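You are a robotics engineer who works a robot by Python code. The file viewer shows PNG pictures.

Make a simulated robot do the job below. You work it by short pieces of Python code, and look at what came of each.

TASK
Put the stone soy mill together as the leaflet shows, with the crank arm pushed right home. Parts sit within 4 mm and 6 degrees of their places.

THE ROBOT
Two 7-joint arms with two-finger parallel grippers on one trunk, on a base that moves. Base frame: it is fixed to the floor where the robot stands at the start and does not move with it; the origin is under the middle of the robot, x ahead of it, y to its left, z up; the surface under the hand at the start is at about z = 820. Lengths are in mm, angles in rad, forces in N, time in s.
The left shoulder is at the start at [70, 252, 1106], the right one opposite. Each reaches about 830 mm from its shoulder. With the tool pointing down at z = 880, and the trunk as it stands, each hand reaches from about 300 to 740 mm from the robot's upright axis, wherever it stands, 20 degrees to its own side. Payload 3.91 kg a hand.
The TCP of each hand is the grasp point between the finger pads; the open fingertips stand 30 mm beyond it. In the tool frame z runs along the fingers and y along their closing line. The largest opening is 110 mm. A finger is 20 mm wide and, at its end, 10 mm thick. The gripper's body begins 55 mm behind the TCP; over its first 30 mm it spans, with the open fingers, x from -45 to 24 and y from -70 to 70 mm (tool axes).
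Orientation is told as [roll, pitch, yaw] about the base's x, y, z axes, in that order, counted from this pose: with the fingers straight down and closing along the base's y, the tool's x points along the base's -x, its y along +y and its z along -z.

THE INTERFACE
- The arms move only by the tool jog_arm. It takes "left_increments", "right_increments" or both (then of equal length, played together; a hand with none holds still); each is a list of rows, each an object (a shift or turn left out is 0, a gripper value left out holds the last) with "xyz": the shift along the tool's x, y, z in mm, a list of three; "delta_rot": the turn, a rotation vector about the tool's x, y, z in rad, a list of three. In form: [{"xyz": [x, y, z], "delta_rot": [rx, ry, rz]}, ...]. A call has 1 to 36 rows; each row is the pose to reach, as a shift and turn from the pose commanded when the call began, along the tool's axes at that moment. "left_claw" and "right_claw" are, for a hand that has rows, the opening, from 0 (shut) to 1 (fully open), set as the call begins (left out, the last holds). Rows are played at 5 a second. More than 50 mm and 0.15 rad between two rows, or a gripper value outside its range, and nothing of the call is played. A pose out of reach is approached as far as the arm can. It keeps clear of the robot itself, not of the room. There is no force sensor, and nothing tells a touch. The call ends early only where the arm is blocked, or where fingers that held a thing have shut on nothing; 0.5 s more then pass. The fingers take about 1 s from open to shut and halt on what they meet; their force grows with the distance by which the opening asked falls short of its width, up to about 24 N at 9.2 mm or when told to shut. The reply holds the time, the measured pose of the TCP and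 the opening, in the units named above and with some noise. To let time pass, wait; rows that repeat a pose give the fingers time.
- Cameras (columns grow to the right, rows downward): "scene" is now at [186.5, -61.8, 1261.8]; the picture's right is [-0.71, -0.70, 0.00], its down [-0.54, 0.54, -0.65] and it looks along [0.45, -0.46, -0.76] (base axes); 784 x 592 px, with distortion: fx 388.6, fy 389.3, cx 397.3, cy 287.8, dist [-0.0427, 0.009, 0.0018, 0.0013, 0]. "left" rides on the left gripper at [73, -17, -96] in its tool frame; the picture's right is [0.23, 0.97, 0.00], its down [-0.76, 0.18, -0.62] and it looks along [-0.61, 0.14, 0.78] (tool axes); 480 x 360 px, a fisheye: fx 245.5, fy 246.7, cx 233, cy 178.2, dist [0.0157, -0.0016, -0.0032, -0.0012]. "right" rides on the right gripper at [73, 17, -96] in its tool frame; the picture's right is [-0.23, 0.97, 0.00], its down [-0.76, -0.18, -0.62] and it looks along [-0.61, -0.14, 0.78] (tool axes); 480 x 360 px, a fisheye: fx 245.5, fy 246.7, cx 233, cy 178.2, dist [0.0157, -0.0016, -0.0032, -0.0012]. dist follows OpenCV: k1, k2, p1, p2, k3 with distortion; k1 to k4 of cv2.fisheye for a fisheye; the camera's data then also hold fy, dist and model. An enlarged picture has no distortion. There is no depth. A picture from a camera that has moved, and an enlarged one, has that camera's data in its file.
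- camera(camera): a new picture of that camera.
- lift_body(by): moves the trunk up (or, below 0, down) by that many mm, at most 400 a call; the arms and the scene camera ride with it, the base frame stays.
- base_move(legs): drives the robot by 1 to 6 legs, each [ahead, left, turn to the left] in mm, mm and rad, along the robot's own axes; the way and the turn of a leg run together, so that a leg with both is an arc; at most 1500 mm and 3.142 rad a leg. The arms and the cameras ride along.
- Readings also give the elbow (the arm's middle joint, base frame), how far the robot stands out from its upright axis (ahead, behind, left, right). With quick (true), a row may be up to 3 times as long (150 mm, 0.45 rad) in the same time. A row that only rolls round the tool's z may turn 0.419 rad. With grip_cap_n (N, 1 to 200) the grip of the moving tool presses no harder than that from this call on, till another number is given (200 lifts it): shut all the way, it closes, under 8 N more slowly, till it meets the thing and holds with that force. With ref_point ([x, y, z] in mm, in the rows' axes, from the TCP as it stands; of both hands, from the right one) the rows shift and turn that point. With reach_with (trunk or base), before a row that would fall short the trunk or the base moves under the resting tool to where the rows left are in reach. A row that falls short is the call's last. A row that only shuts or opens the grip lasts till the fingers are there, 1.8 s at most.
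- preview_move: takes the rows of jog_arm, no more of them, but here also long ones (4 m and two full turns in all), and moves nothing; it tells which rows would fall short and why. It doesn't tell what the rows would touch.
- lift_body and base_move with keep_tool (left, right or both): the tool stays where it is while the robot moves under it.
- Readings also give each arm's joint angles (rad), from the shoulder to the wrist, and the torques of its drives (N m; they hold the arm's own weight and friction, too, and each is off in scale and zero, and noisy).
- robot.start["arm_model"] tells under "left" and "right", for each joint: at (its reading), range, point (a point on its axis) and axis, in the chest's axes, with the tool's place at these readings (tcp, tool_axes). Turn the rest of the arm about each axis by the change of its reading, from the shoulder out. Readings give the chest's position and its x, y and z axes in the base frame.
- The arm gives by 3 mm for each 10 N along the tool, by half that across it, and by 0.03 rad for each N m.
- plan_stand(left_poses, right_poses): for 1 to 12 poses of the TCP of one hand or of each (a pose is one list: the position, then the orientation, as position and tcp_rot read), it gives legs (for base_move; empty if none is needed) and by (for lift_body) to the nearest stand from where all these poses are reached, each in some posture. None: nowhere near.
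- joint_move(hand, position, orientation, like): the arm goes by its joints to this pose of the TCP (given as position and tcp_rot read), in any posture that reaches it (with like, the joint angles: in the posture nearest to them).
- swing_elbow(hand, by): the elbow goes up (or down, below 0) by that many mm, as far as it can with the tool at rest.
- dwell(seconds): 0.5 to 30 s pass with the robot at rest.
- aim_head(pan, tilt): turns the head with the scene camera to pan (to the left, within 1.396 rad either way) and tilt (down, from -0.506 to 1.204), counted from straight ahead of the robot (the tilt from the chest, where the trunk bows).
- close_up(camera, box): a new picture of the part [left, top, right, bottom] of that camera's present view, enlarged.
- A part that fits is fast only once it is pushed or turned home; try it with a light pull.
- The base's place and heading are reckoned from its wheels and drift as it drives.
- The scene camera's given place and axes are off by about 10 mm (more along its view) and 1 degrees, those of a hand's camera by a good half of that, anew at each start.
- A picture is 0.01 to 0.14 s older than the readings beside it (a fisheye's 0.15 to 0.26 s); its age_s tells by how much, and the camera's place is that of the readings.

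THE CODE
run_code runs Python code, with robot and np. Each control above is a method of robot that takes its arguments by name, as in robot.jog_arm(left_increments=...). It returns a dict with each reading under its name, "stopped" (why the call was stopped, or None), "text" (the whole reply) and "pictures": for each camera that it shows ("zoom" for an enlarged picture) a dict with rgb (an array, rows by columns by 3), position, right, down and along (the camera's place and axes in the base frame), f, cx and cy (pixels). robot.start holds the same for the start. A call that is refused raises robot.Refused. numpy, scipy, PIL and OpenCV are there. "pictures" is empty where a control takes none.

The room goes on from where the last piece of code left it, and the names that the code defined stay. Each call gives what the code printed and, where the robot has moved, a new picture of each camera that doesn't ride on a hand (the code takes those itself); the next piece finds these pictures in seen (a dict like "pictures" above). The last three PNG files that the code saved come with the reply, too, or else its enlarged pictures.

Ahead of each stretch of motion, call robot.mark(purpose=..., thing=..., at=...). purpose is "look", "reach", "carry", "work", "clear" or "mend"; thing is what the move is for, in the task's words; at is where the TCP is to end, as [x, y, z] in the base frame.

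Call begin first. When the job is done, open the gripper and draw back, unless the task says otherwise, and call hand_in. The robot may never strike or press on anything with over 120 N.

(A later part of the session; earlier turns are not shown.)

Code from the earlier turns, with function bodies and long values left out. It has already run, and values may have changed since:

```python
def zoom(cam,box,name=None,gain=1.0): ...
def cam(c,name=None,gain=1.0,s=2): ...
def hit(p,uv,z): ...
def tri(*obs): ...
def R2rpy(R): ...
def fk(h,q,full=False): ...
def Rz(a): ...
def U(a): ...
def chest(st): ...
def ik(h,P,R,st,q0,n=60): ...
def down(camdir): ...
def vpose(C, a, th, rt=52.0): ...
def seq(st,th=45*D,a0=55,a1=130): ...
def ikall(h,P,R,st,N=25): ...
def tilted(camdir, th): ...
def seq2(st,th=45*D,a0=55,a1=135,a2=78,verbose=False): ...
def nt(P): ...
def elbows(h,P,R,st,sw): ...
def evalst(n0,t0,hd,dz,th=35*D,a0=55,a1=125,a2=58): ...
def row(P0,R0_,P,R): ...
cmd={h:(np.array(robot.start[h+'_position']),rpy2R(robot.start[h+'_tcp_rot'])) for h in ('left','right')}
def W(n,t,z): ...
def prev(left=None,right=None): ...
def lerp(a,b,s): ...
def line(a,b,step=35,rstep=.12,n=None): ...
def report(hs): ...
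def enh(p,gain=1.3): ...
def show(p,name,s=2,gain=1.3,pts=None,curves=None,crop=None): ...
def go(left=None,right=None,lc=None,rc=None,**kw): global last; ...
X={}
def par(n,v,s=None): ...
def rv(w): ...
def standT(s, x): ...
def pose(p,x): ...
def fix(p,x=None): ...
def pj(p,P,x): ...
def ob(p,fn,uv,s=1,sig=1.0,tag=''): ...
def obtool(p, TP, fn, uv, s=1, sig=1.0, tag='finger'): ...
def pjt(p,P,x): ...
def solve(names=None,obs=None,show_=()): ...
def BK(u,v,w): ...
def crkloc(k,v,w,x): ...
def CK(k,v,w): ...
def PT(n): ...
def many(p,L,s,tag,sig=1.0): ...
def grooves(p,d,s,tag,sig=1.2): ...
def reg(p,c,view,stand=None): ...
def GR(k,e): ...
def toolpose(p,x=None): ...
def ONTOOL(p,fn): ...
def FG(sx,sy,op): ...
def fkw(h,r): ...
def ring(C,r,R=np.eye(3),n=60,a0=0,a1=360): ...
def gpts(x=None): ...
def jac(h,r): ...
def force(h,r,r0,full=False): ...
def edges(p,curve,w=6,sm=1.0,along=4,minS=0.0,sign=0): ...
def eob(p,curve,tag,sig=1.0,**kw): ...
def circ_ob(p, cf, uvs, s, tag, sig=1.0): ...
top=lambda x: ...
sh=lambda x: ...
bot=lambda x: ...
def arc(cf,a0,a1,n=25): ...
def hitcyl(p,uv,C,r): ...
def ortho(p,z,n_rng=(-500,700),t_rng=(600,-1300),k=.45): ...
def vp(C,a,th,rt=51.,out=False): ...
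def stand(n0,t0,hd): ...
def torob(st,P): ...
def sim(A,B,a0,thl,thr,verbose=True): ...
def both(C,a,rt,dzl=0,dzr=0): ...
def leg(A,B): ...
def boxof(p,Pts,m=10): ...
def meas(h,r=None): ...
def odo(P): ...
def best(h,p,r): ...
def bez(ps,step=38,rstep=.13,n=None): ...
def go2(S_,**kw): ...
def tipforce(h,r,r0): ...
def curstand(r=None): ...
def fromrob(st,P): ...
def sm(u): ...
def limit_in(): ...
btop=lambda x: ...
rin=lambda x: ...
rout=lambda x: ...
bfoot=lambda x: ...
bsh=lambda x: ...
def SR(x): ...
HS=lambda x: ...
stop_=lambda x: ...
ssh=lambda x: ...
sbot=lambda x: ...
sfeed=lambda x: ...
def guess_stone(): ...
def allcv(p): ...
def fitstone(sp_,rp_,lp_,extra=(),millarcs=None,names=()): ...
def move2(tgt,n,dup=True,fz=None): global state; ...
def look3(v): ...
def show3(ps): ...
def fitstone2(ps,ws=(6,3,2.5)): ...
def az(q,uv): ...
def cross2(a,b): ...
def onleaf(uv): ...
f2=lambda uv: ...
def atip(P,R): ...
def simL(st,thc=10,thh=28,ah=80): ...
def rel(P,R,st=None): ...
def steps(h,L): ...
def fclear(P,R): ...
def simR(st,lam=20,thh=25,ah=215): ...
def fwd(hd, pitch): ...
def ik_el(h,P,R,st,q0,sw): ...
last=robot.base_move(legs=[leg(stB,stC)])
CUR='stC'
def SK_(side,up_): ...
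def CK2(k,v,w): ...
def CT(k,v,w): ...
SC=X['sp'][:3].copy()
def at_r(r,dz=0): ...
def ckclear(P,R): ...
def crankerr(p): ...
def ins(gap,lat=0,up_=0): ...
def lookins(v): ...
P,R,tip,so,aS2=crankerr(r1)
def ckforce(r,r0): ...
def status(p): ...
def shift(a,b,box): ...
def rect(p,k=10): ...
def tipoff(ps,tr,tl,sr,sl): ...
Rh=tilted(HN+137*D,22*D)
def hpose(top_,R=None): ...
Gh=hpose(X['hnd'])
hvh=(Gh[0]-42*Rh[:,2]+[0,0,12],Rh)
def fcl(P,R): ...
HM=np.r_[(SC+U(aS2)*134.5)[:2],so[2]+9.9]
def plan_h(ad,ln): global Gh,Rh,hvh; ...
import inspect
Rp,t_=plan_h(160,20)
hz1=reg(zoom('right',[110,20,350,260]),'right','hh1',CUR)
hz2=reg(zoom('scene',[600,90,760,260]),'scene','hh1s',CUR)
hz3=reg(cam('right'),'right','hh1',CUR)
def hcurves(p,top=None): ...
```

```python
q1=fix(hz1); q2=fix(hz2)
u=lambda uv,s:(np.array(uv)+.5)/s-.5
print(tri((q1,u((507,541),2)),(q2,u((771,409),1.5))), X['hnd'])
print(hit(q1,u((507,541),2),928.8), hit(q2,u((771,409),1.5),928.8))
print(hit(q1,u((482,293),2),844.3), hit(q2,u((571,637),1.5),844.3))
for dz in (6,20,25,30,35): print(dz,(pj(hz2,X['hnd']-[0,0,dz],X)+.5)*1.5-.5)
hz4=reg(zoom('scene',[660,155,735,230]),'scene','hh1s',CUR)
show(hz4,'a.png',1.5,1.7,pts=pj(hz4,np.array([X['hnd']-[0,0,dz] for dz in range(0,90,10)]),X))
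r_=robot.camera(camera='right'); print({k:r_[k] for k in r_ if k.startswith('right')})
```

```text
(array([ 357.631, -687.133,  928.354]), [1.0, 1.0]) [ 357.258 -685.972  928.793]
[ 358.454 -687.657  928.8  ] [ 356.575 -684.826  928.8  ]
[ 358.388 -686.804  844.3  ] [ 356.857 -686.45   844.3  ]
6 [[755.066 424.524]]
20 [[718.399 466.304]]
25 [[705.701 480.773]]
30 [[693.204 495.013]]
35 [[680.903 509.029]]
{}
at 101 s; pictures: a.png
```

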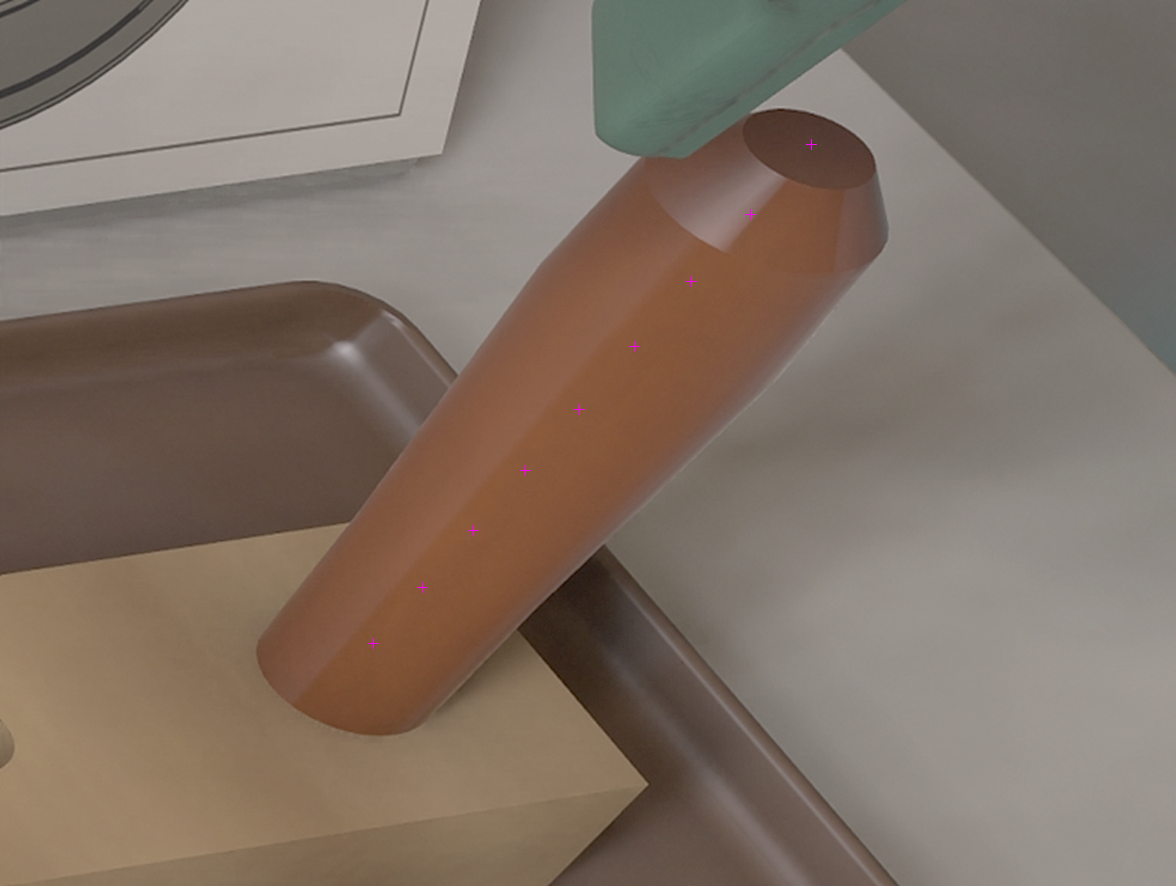

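```python
def hpose(top_,R=None): R=Rh if R is None else R; return np.array(top_)-[0,0,25]-12*R[:,2],R
HT=np.array([358.6,-686.4,928.8]); Gh=hpose(HT)
Rp=bez([cmd['right'],(Gh[0]-18*Rh[:,2],Rh),Gh],step=25)
print(len(Rp),steps('right',Rp))
t_=prev(right=Rp+[hpose(HT+[0,0,50]),hpose(W(560,-100,1110)),hpose(HM+[0,0,135]),hpose(HM+[0,0,75])]); print(t_)
if 'every row' in t_:
    robot.mark(purpose='reach',thing='handle',at=odo(Gh[0]))
    go(right=Rp); r0=last
    hz5=reg(zoom('right',[110,20,350,260]),'right','hh2',CUR)
    hz6=reg(zoom('scene',[640,115,760,245]),'scene','hh2s',CUR)
    loc=(np.array([HT,HT-[0,0,25],HT-[0,0,84.5]])-Gh[0])@Rh
    show(hz5,'a.png',2,1.5,pts=pjt(hz5,loc,X)); show(hz6,'b.png',1.3,1.5)
```

```text
5 (np.float64(16.3), 0.0)
every row is in reach
t 102.3 stopped None chest [86.0, -62.8, 1119.1]
right [ 352.388 -683.804  914.2  ] dP [-3.068 -0.043 -0.876] dR [ 0.002 -0.002 -0.004] open 53.1
   q [2.346, 1.834, -1.834, 2.005, 1.257, -1.349, 0.815] tau [2.78, -4.8, 7.83, 0.98, -0.43, 0.3, 0.14] elbow nt [ 220. -599. 1087.]
at 102 s; pictures: scene, a.png, b.png
```

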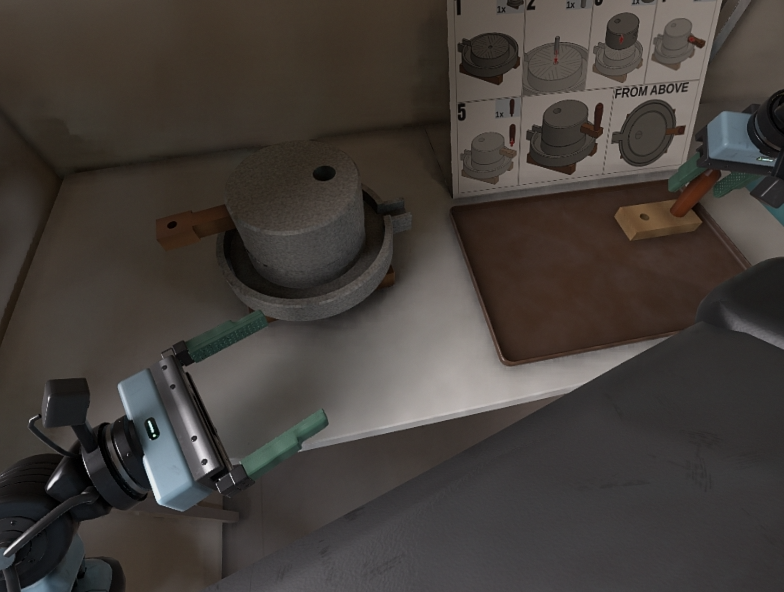

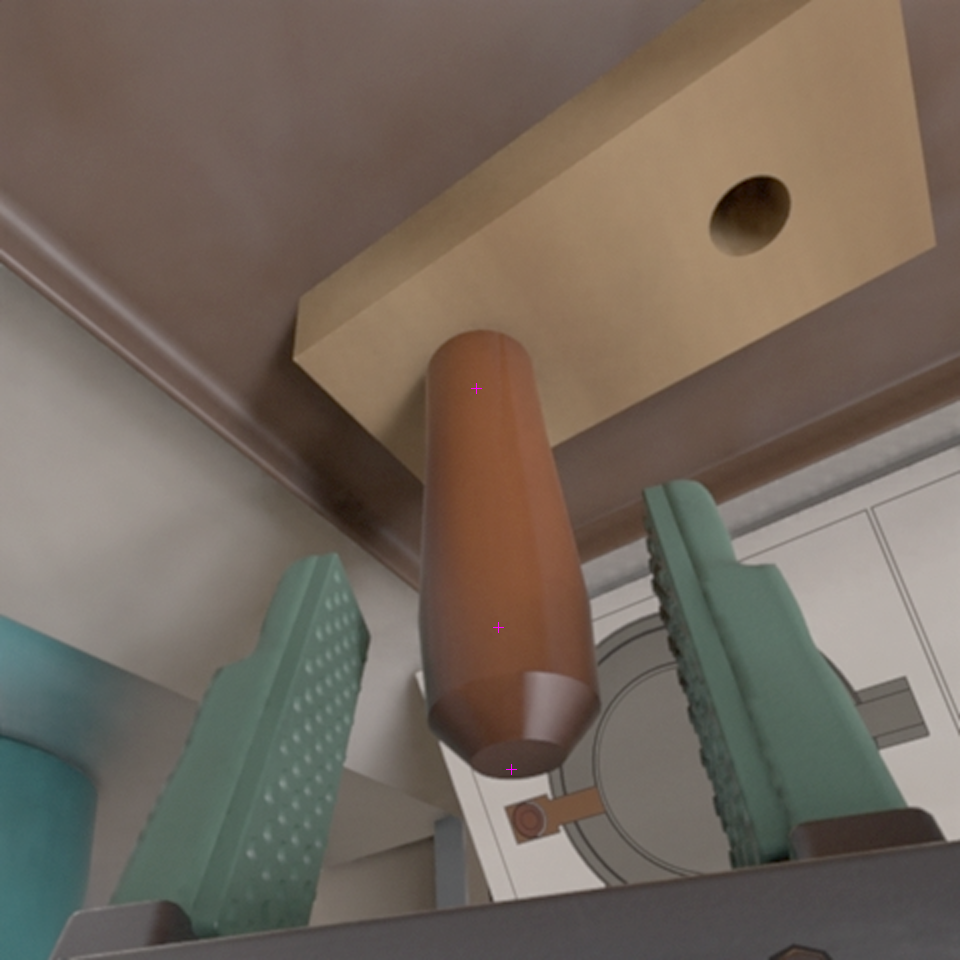

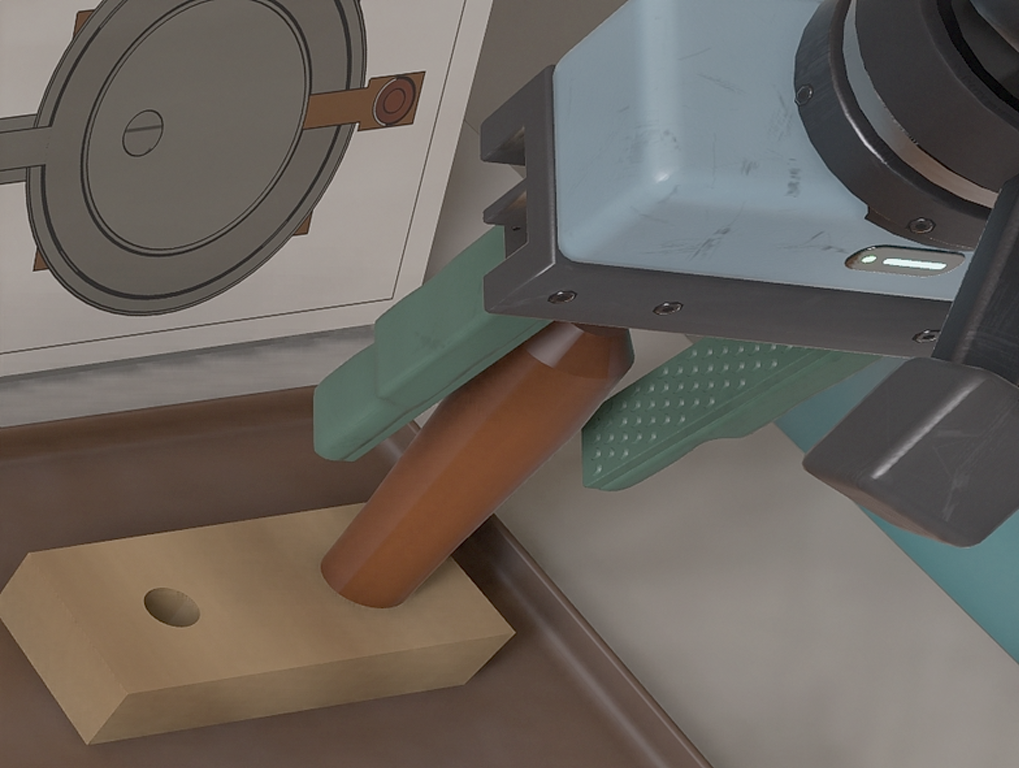

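```python
Gh2=(Gh[0]+Rh@np.array([0.5,0.6,0]),Rh)
go(right=[Gh2],rc=0)
print(force('right',last,r0))
hz5=reg(zoom('right',[110,20,350,260]),'right','hh3',CUR)
show(hz5,'a.png',2,1.5,pts=pjt(hz5,loc,X))
hvM=hpose(HM+[0,0,84.5+18+18])
g=cmd['right']
C1=[(g[0]+[0,0,z],Rh) for z in (3,10,20,35)]
g1=(g[0]+[0,0,35],Rh)
print(hvM[0],nt(hvM[0]),nt(g[0]),nt(SC))
```

```text
t 103.1 stopped None chest [86.0, -62.7, 1119.1]
right [ 353.303 -682.414  914.5  ] dP [-2.179  0.586 -0.405] dR [ 0.001 -0.003 -0.006] open 26.3
   q [2.344, 1.834, -1.833, 2.005, 1.257, -1.349, 0.817] tau [3.02, -4.52, 7.75, 0.4, -0.37, 0.27, 0.06] elbow nt [ 220. -599. 1087.]
[0.121 0.187 0.331]
[ 590.057  -44.708 1062.033] [ 569.763  159.8   1062.033] [ 567.643 -520.228  914.905] [595.412  25.673 905.606]
at 103 s; pictures: scene, a.png
```

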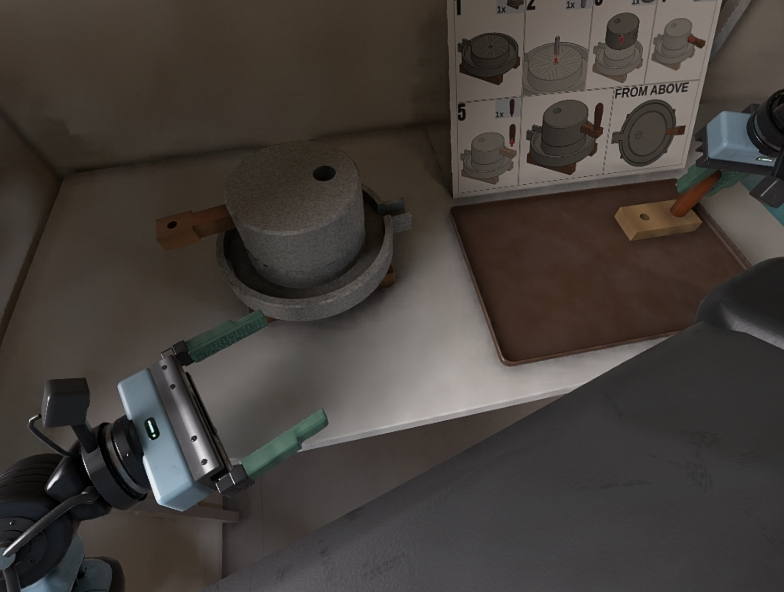

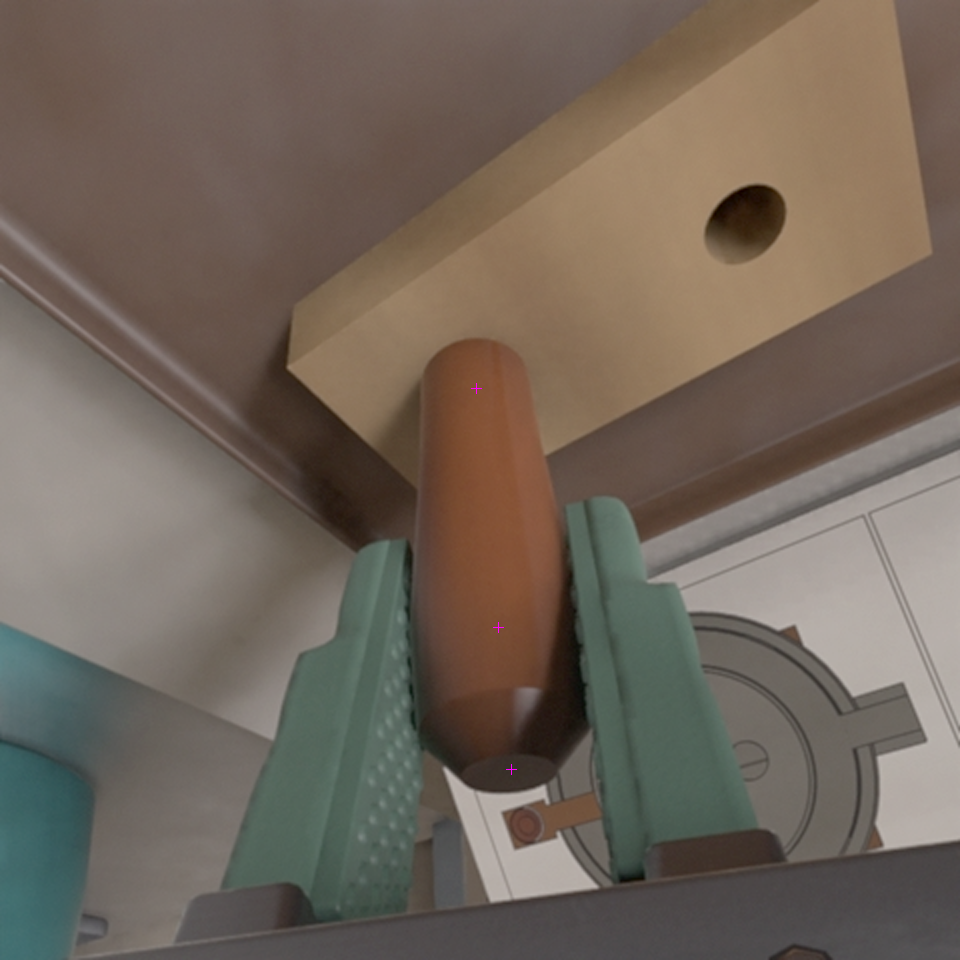

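```python
robot.mark(purpose='carry',thing='handle',at=odo(hpose(HM+[0,0,84.5])[0]))
g=cmd['right']
go(right=[(g[0]+[0,0,z],Rh) for z in (3,10,22,38,52,59,60)])
hz7=reg(zoom('right',[110,20,350,260]),'right','hh4',CUR)
hz8=reg(zoom('scene',[640,105,784,245]),'scene','hh4s',CUR)
show(hz7,'a.png',2,1.5,pts=pjt(hz7,loc,X)); show(hz8,'b.png',1.5,1.5)
```

```text
t 104.8 stopped None chest [86.0, -62.8, 1119.1]
right [ 354.905 -682.232  972.5  ] dP [-0.577  0.768 -2.405] dR [ 0.003 -0.002 -0.004] open 26.3
   q [2.374, 1.813, -1.674, 2.0, 1.337, -1.518, 0.785] tau [3.64, -5.07, 7.65, 0.31, -0.34, 0.32, 0.1] elbow nt [ 227. -600. 1092.]
at 105 s; pictures: scene, a.png, b.png
```

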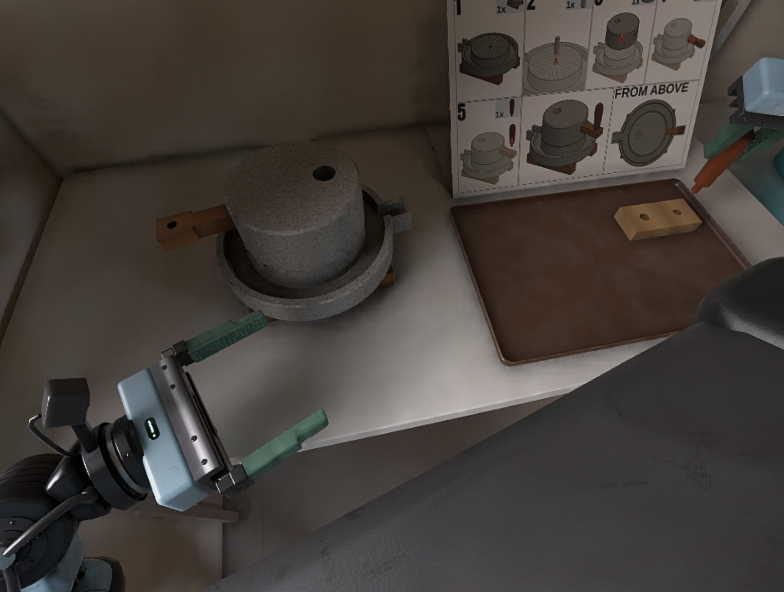

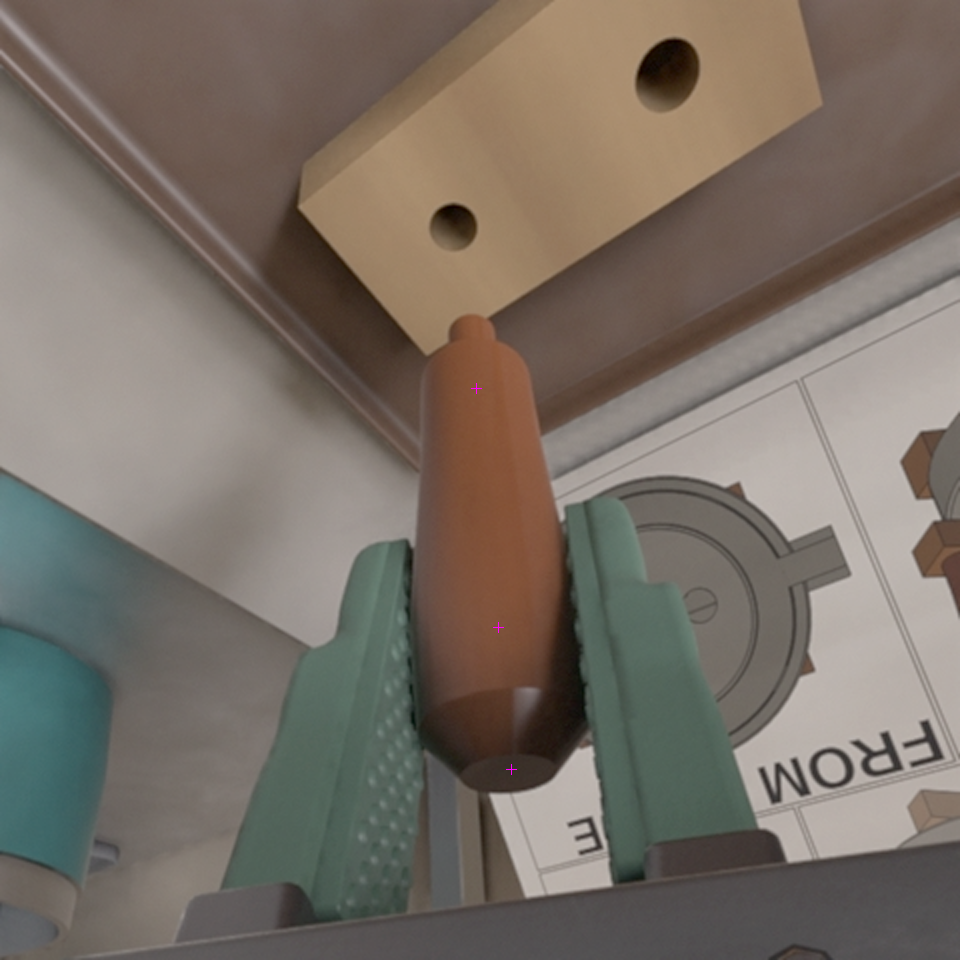

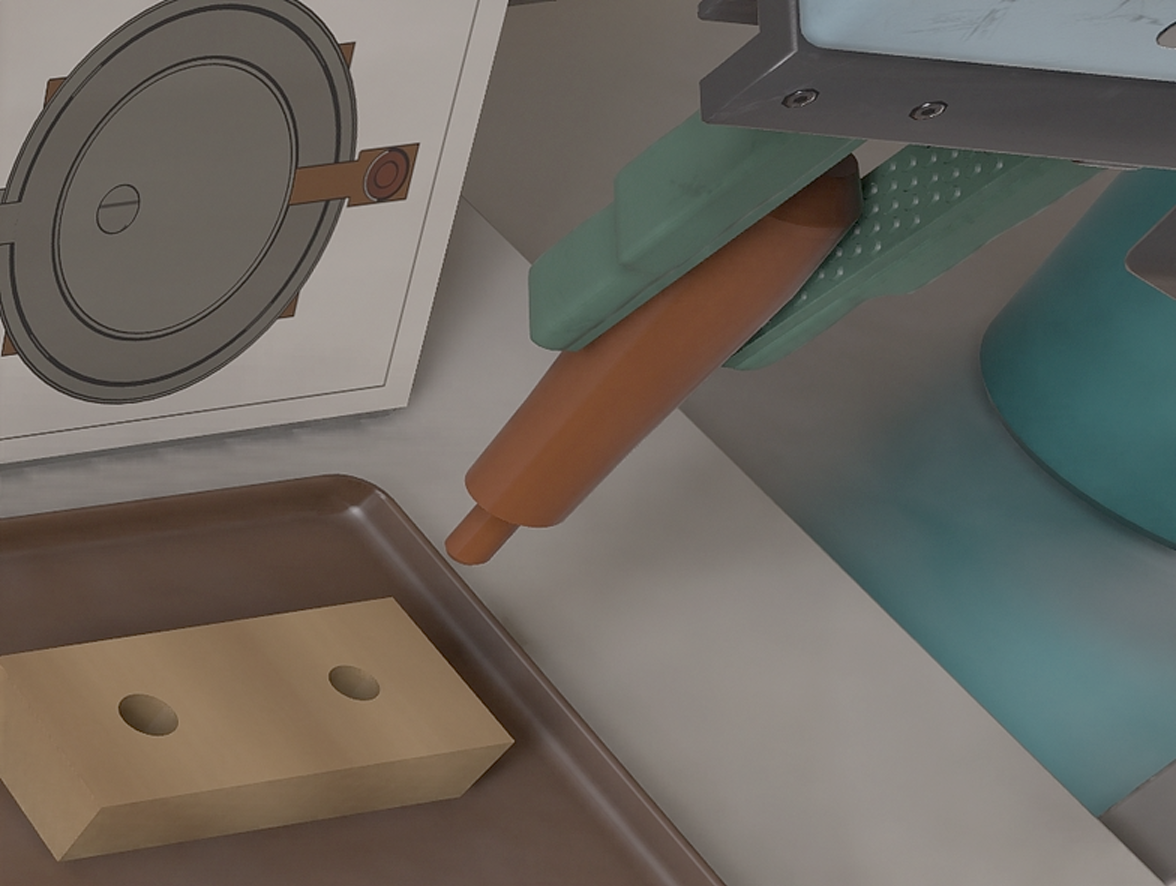

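```python
q1=fix(hz7); q2=fix(hz8)
a_,e_=tri((q1,u((472,335),2)),(q2,u((467,550),1.5))); b_,e2=tri((q1,u((477,389),2)),(q2,u((513,496),1.5)))
print(a_,e_,b_,e2,a_-b_)
for dz in (84.5,100,103,105,108): print(dz,(pj(hz8,X['hnd']+[0,0,60-dz],X)+.5)*1.5-.5, (pjt(hz7,((HT-[0,0,dz])-Gh[0])@Rh,X)+.5)*2-.5)
PL=20
hvM=hpose(HM+[0,0,84.5+PL+14]); g=cmd['right']
Rp=bez([g,(g[0]+[0,0,70],Rh),hpose(W(545,-380,1130)),hpose(W(550,0,1150)),hpose(HM+U(aS2)*5+[0,0,185]),hvM],step=44)
print(len(Rp),steps('right',Rp))
tipo=(HT-[0,0,84.5+PL])-Gh[0]
for p in Rp:
    T=p[0]+tipo; print(nt(T).round(), round(np.linalg.norm(T[:2]-SC[:2])-75))
print(prev(right=Rp+[hpose(HM+[0,0,78])]))
```

```text
[ 358.123 -684.82   886.896] [0.3, 0.3] [ 358.936 -686.158  902.271] [0.7, 0.7] [ -0.813   1.338 -15.375]
84.5 [[524.18  490.593]] [[475.829 387.618]]
100 [[478.312 542.938]] [[471.522 340.39 ]]
103 [[469.689 552.78 ]] [[470.738 331.791]]
105 [[463.984 559.29 ]] [[470.224 326.15 ]]
108 [[455.493 568.981]] [[469.464 317.823]]
25 (np.float64(41.5), 0.0)
[ 571. -521.  893.] 472
[ 570. -514.  909.] 466
[ 568. -498.  928.] 449
[ 566. -470.  946.] 422
[ 563. -433.  963.] 385
[ 561. -394.  977.] 346
[ 559. -354.  988.] 307
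[ 558. -314.  997.] 267
[ 557. -273. 1004.] 226
[ 557. -232. 1010.] 186
[ 557. -191. 1016.] 145
[ 557. -150. 1019.] 104
[ 558. -108. 1022.] 64
[ 559.  -67. 1024.] 25
[ 560.  -26. 1025.] -13
[ 562.   16. 1024.] -40
[ 564.   55. 1021.] -32
[ 566.   88. 1016.] -6
[ 569.  115. 1010.] 19
[ 571.  136. 1002.] 38
[572. 150. 992.] 51
[573. 157. 982.] 58
[574. 158. 974.] 60
[574. 158. 970.] 60
[574. 158. 969.] 59
every row is in reach
at 105 s; pictures: scene
```

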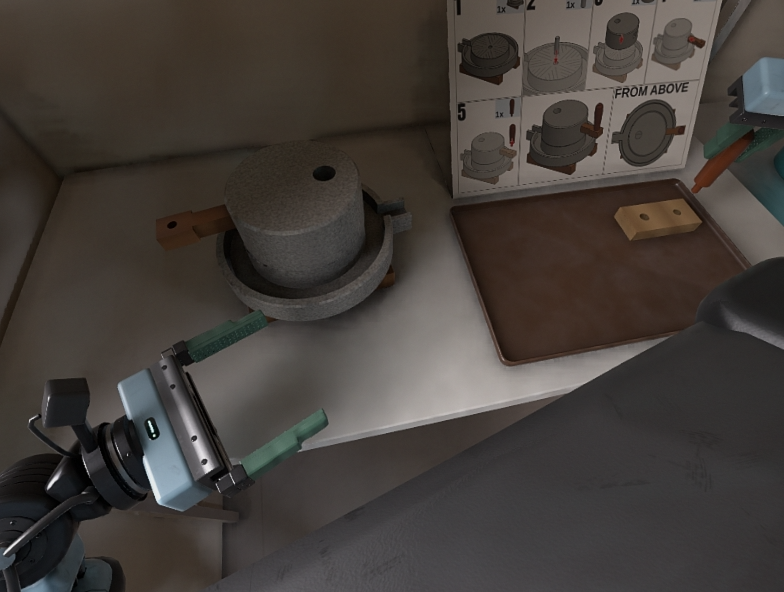

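```python
PL=18
hvM=hpose(HM+[0,0,84.5+PL+11]); g=cmd['right']
Rp=bez([g,(g[0]+[0,0,70],Rh),hpose(W(545,-380,1125)),hpose(W(550,0,1140)),hpose(HM+U(aS2)*5+[0,0,178]),hvM],step=44)
go(right=Rp); r0=last
def lookh(v):
    a=reg(zoom('right',[175,45,275,145]),'right',v,CUR)
    b=reg(zoom('scene',[115,150,235,260]),'scene',v+'s',CUR)
    show(a,'a.png',2,1.8); show(b,'b.png',1.5,1.8,pts=pj(b,np.array([HM,HM+[0,0,11],HM+[0,0,29],HM+[0,0,60]]),X))
    return a,b
ha,hb=lookh('hm1')
```

```text
t 110.1 stopped None chest [87.4, -62.7, 1117.1]
right [ 588.129  -44.256 1055.7  ] dP [-1.928  0.452  0.667] dR [ 0.002 -0.004 -0.004] open 26.3
   q [2.431, -0.127, -1.669, 1.143, 1.609, -1.686, 1.845] tau [16.68, 2.9, 6.04, -1.94, -0.51, -0.03, 0.13] elbow nt [ 468. -116. 1220.]
at 110 s; pictures: scene, a.png, b.png
```

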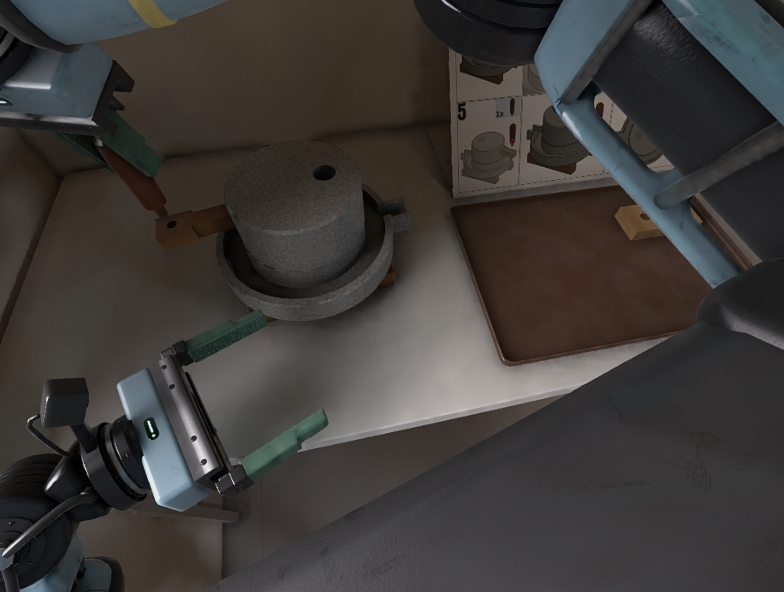

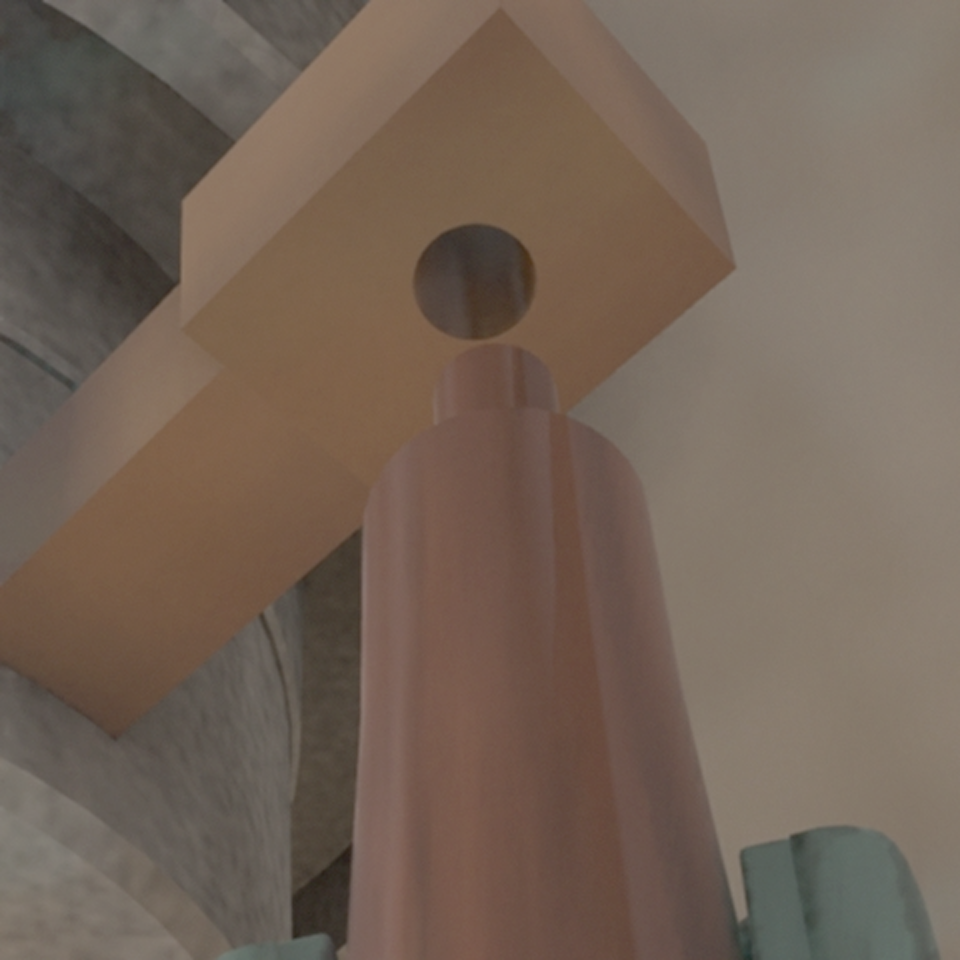

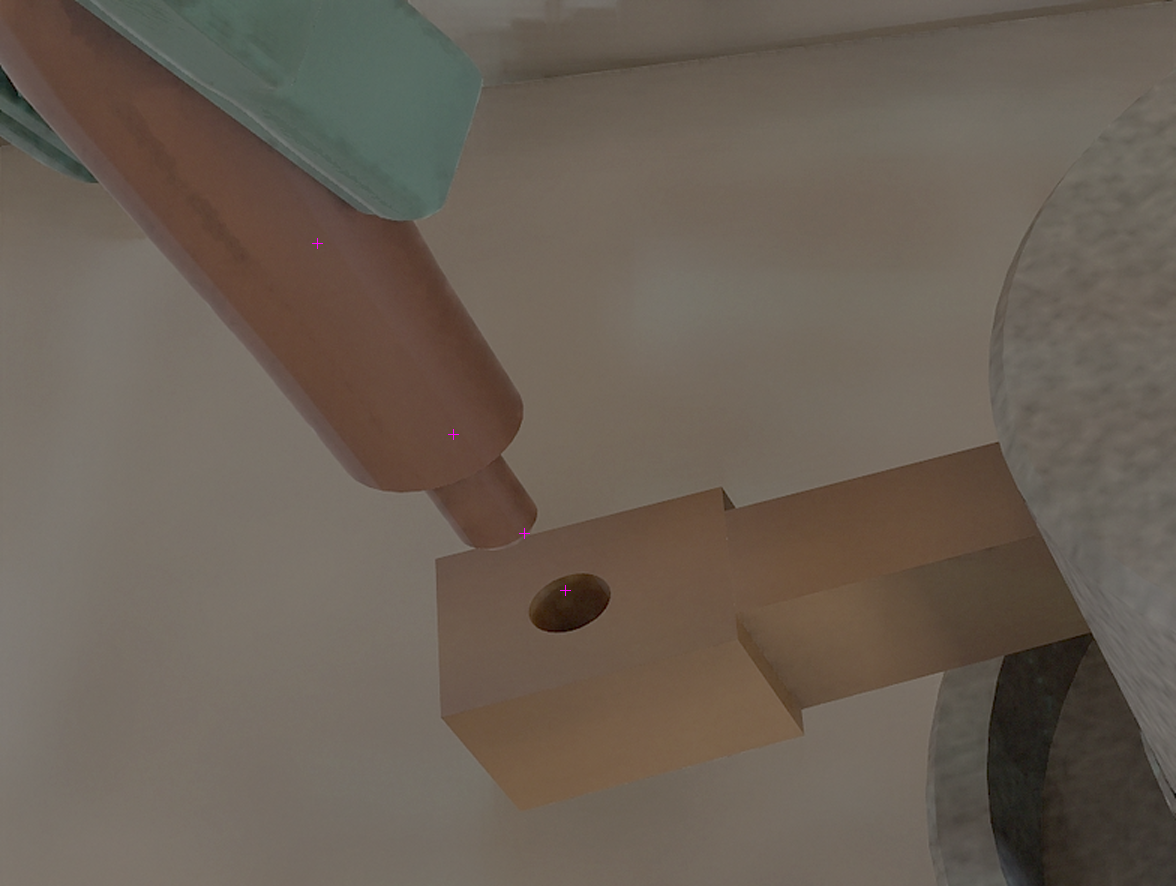

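```python
def reloff(a,b,ha_,pa_,hb_,pb_,sa=2,sb=1.5):
    q1,q2=fix(a),fix(b)
    H1=hit(q1,u(ha_,sa),HM[2]-0.5); H2=hit(q2,u(hb_,sb),HM[2]-0.5)
    from scipy.optimize import least_squares
    f=lambda d:np.r_[(pj(a,H1+d,X)[0]-u(pa_,sa))*sa,(pj(b,H2+d,X)[0]-u(pb_,sb))*sb]
    s=least_squares(f,[0,0,10.]); C=np.linalg.inv(s.jac.T@s.jac)
    print('H',H1,H2,'d',s.x,'res',s.fun,'sd/px',np.sqrt(np.diag(C)))
    for z in (s.x[2]-2,s.x[2]-1,s.x[2]+1):
        print(round(z,1),hit(q1,u(pa_,sa),H1[2]+z)-H1,hit(q2,u(pb_,sb),H2[2]+z)-H2)
    return s.x
d1=reloff(ha,hb,(475,281),(496,402),(569.5,602.5),(497,520))
d2=reloff(ha,hb,(475,281),(508,540),(569.5,602.5),(433,429))
print(d2-d1, HM)
hc=reg(zoom('scene',[148,195,192,240]),'scene','hm1s',CUR); show(hc,'b.png',1.5,2.0)
hd=reg(zoom('right',[203,62,248,107]),'right','hm1',CUR); show(hd,'a.png',2,1.8)
cam('left','c.png',1.6)
```

```text
H [592.967 -46.103 954.757] [591.219 -47.202 954.757] d [ 0.358  0.843 17.003] res [-0.474 -3.374  1.308 -5.755] sd/px [0.118 0.083 0.157]
15.0 [ 1.49  -0.463 15.003] [ 1.89   1.65  15.003]
16.0 [ 1.031  0.075 16.003] [ 0.643  1.439 16.003]
18.0 [ 0.112  1.15  18.003] [-1.849  1.016 18.003]
H [592.967 -46.103 954.757] [591.219 -47.202 954.757] d [ 0.554  0.484 33.373] res [-0.877 -5.078  1.606 -8.696] sd/px [0.114 0.082 0.141]
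31.4 [ 1.93  -1.08  31.373] [ 1.723  1.444 31.373]
32.4 [ 1.41  -0.471 32.373] [ 0.404  1.221 32.373]
34.4 [ 0.37   0.747 34.373] [-2.236  0.774 34.373]
[ 0.196 -0.359 16.369] [593.201 -47.346 955.257]
at 110 s; pictures: b.png, a.png, c.png
```

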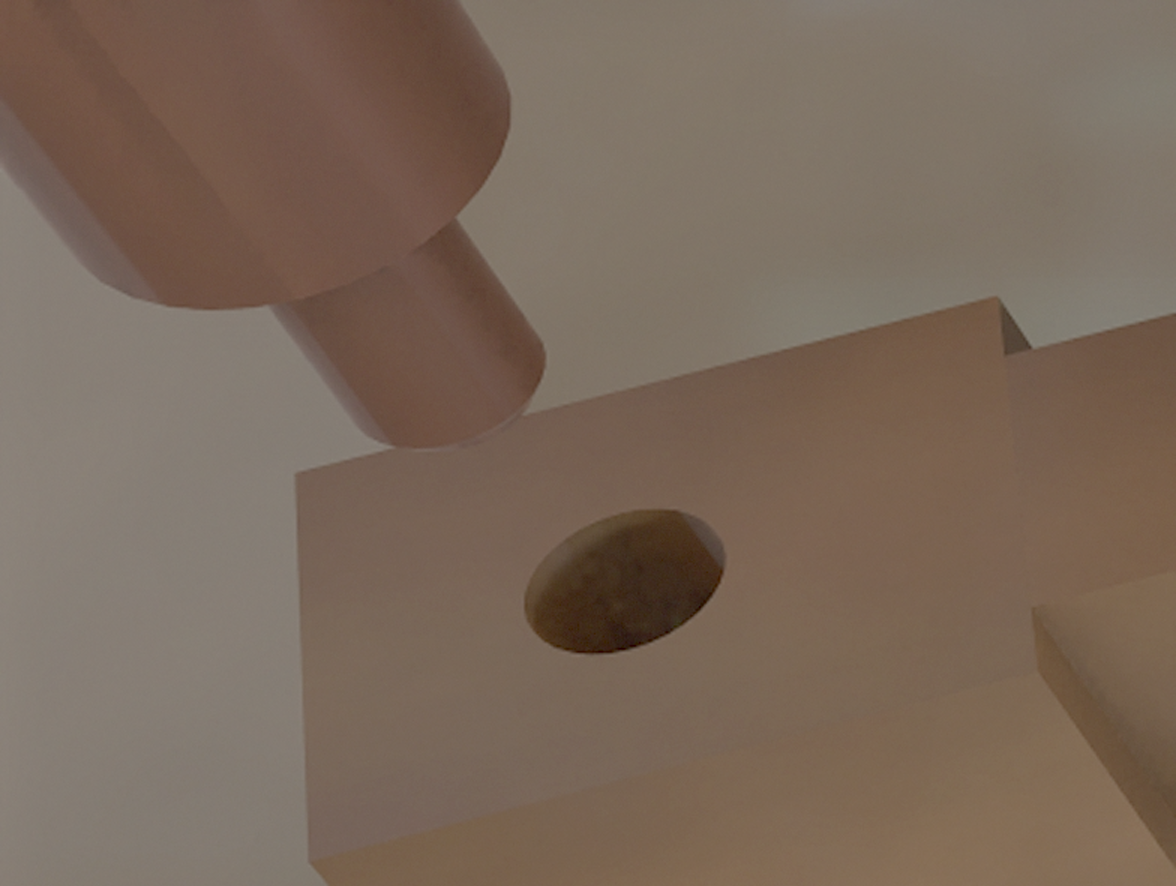

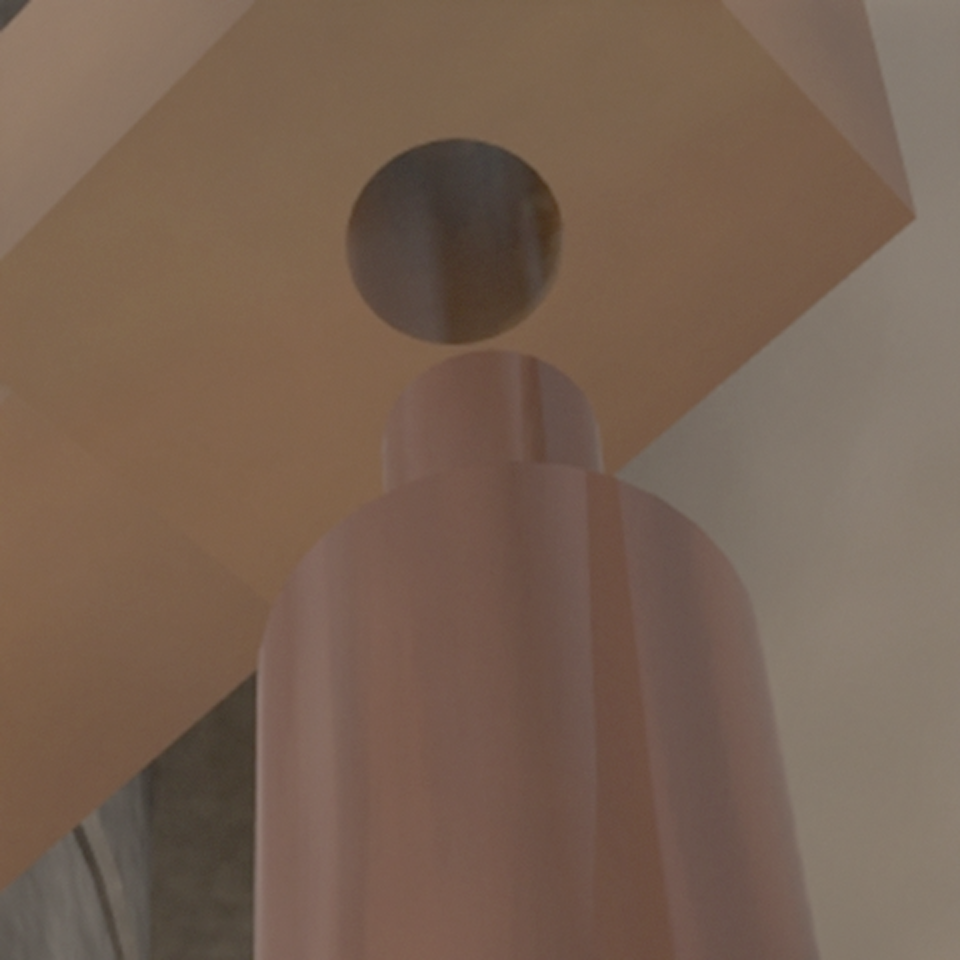

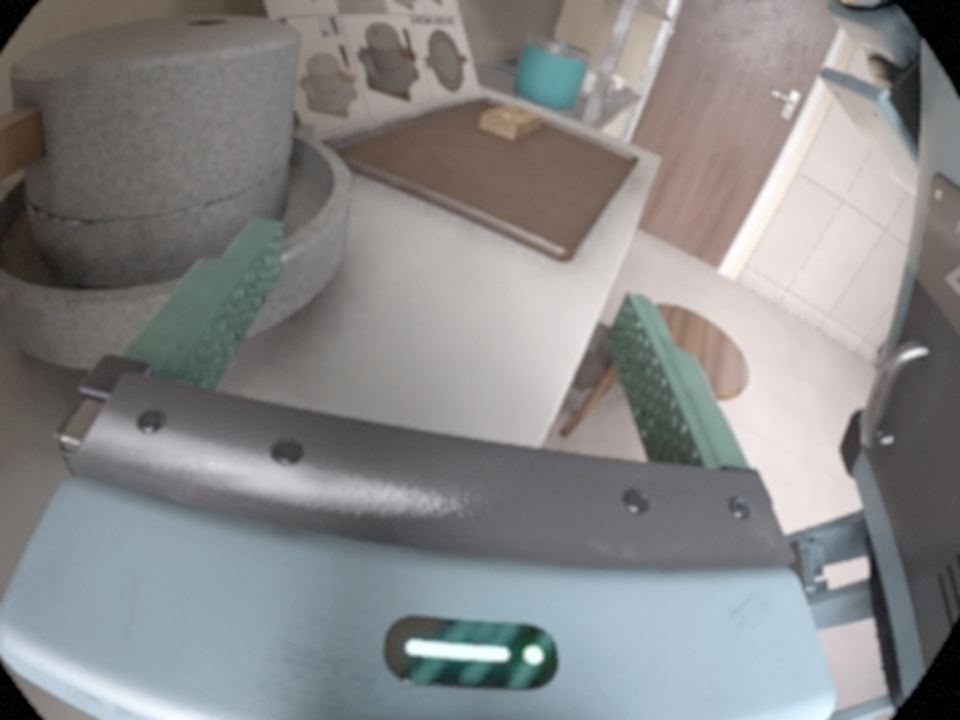

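```python
d3=reloff(hd,hc,(455,241),(491,451),(625,582),(449,379))
dd=(d1+d3)/2; g=cmd['right']
tg=g[0]+[-dd[0],-dd[1],-(dd[2]-4)]
go(right=[(g[0]+(tg-g[0])*[min(1,s*1.6),min(1,s*1.6),s],Rh) for s in (.35,.75,.97,1)]); 
print(force('right',last,r0)); r0=last
def lookh(v):
    a=reg(zoom('right',[203,62,248,107]),'right',v,CUR); b=reg(zoom('scene',[148,195,192,240]),'scene',v+'s',CUR)
    show(a,'a.png',2,1.8); show(b,'b.png',1.5,2.0); return a,b
ha2,hb2=lookh('hm2')
```

```text
H [592.993 -46.155 954.757] [591.032 -47.207 954.757] d [ 0.244  0.921 16.815] res [-1.046 -7.447  2.079 -9.136] sd/px [0.062 0.037 0.071]
14.8 [ 1.428 -0.441 14.815] [ 2.114  1.592 14.815]
15.8 [ 0.97   0.096 15.815] [ 0.868  1.381 15.815]
17.8 [ 0.053  1.171 17.815] [-1.623  0.959 17.815]
t 111.0 stopped None chest [87.4, -62.7, 1117.1]
right [ 588.627  -44.462 1042.3  ] dP [-1.129  1.128  0.176] dR [ 0.003 -0.001 -0.005] open 26.3
   q [2.409, -0.119, -1.679, 1.168, 1.593, -1.67, 1.864] tau [17.39, 3.18, 6.32, -1.81, -0.54, -0.01, 0.14] elbow nt [ 468. -119. 1213.]
[ 0.142 -0.215 -1.149]
at 111 s; pictures: scene, a.png, b.png
```

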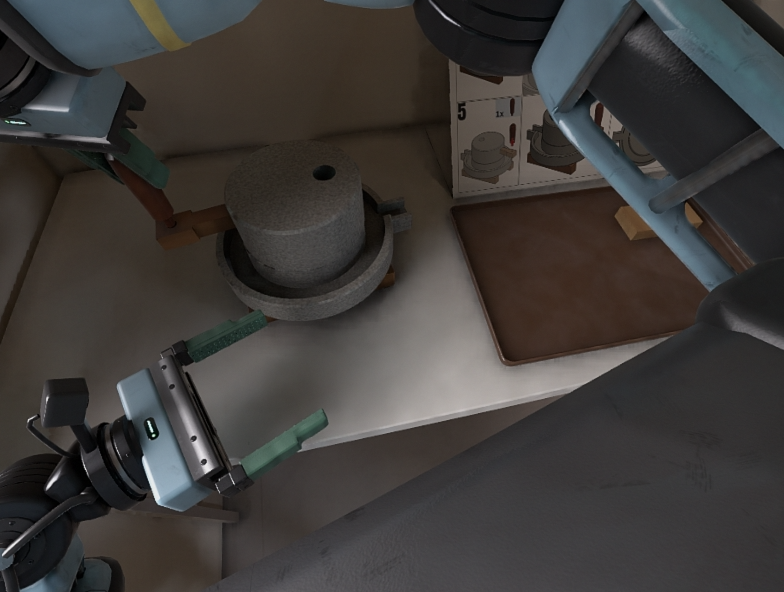

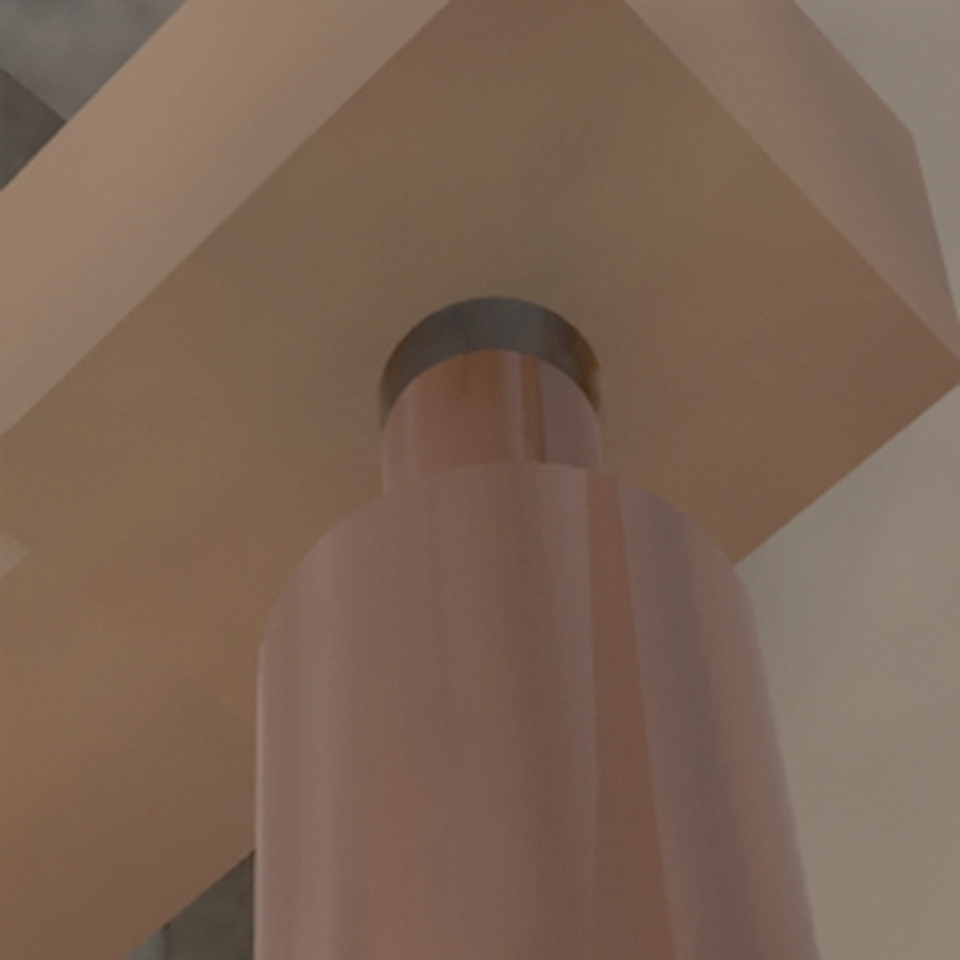

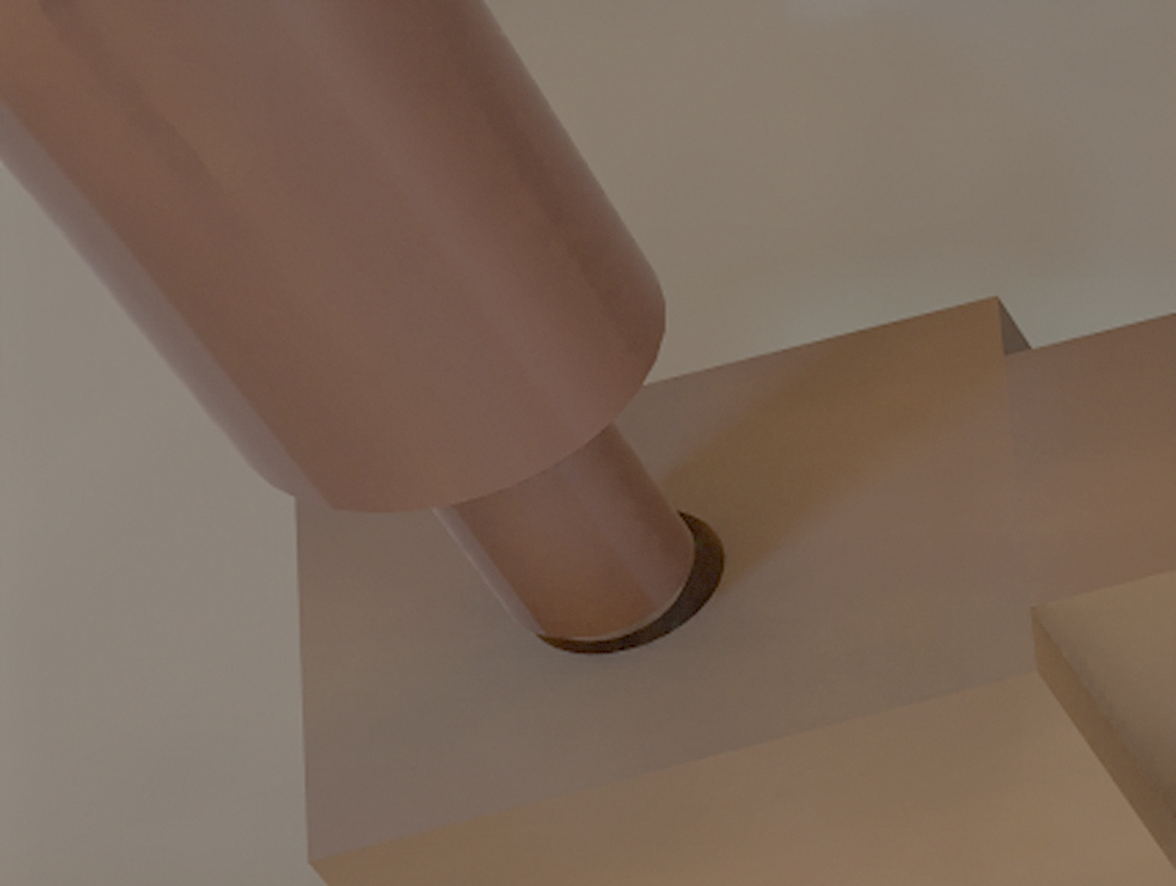

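```python
d4=reloff(ha2,hb2,(490,400),(491,450),(625,582),(599,567))
```

```text
H [591.277 -45.912 954.757] [591.035 -47.223 954.757] d [-0.208 -0.083  2.772] res [ -2.282 -13.71    3.664 -17.689] sd/px [0.062 0.038 0.075]
0.8 [ 1.197 -1.672  0.772] [0.944 0.801 0.772]
1.8 [ 0.743 -1.135  1.772] [-0.241  0.602  1.772]
3.8 [-0.166 -0.061  3.772] [-2.611  0.204  3.772]
at 111 s; pictures: none, as the robot has not moved
```

```python
import time; time.sleep(0.4)
ha2,hb2=lookh('hm3')
def rg(p,C,r):
    a=np.linspace(0,2*np.pi,60); return pj(p,C+r*np.c_[np.cos(a),np.sin(a),0*a],X)
H2=hit(fix(hb2),u((625,582),1.5),954.76); P2=hit(fix(hb2),u((599,567),1.5),957.5)
show(hb2,'b.png',1.5,2.0,curves=[rg(hb2,H2,5.35),rg(hb2,P2,5.0)]);
```

```text
at 111 s; pictures: a.png, b.png
```

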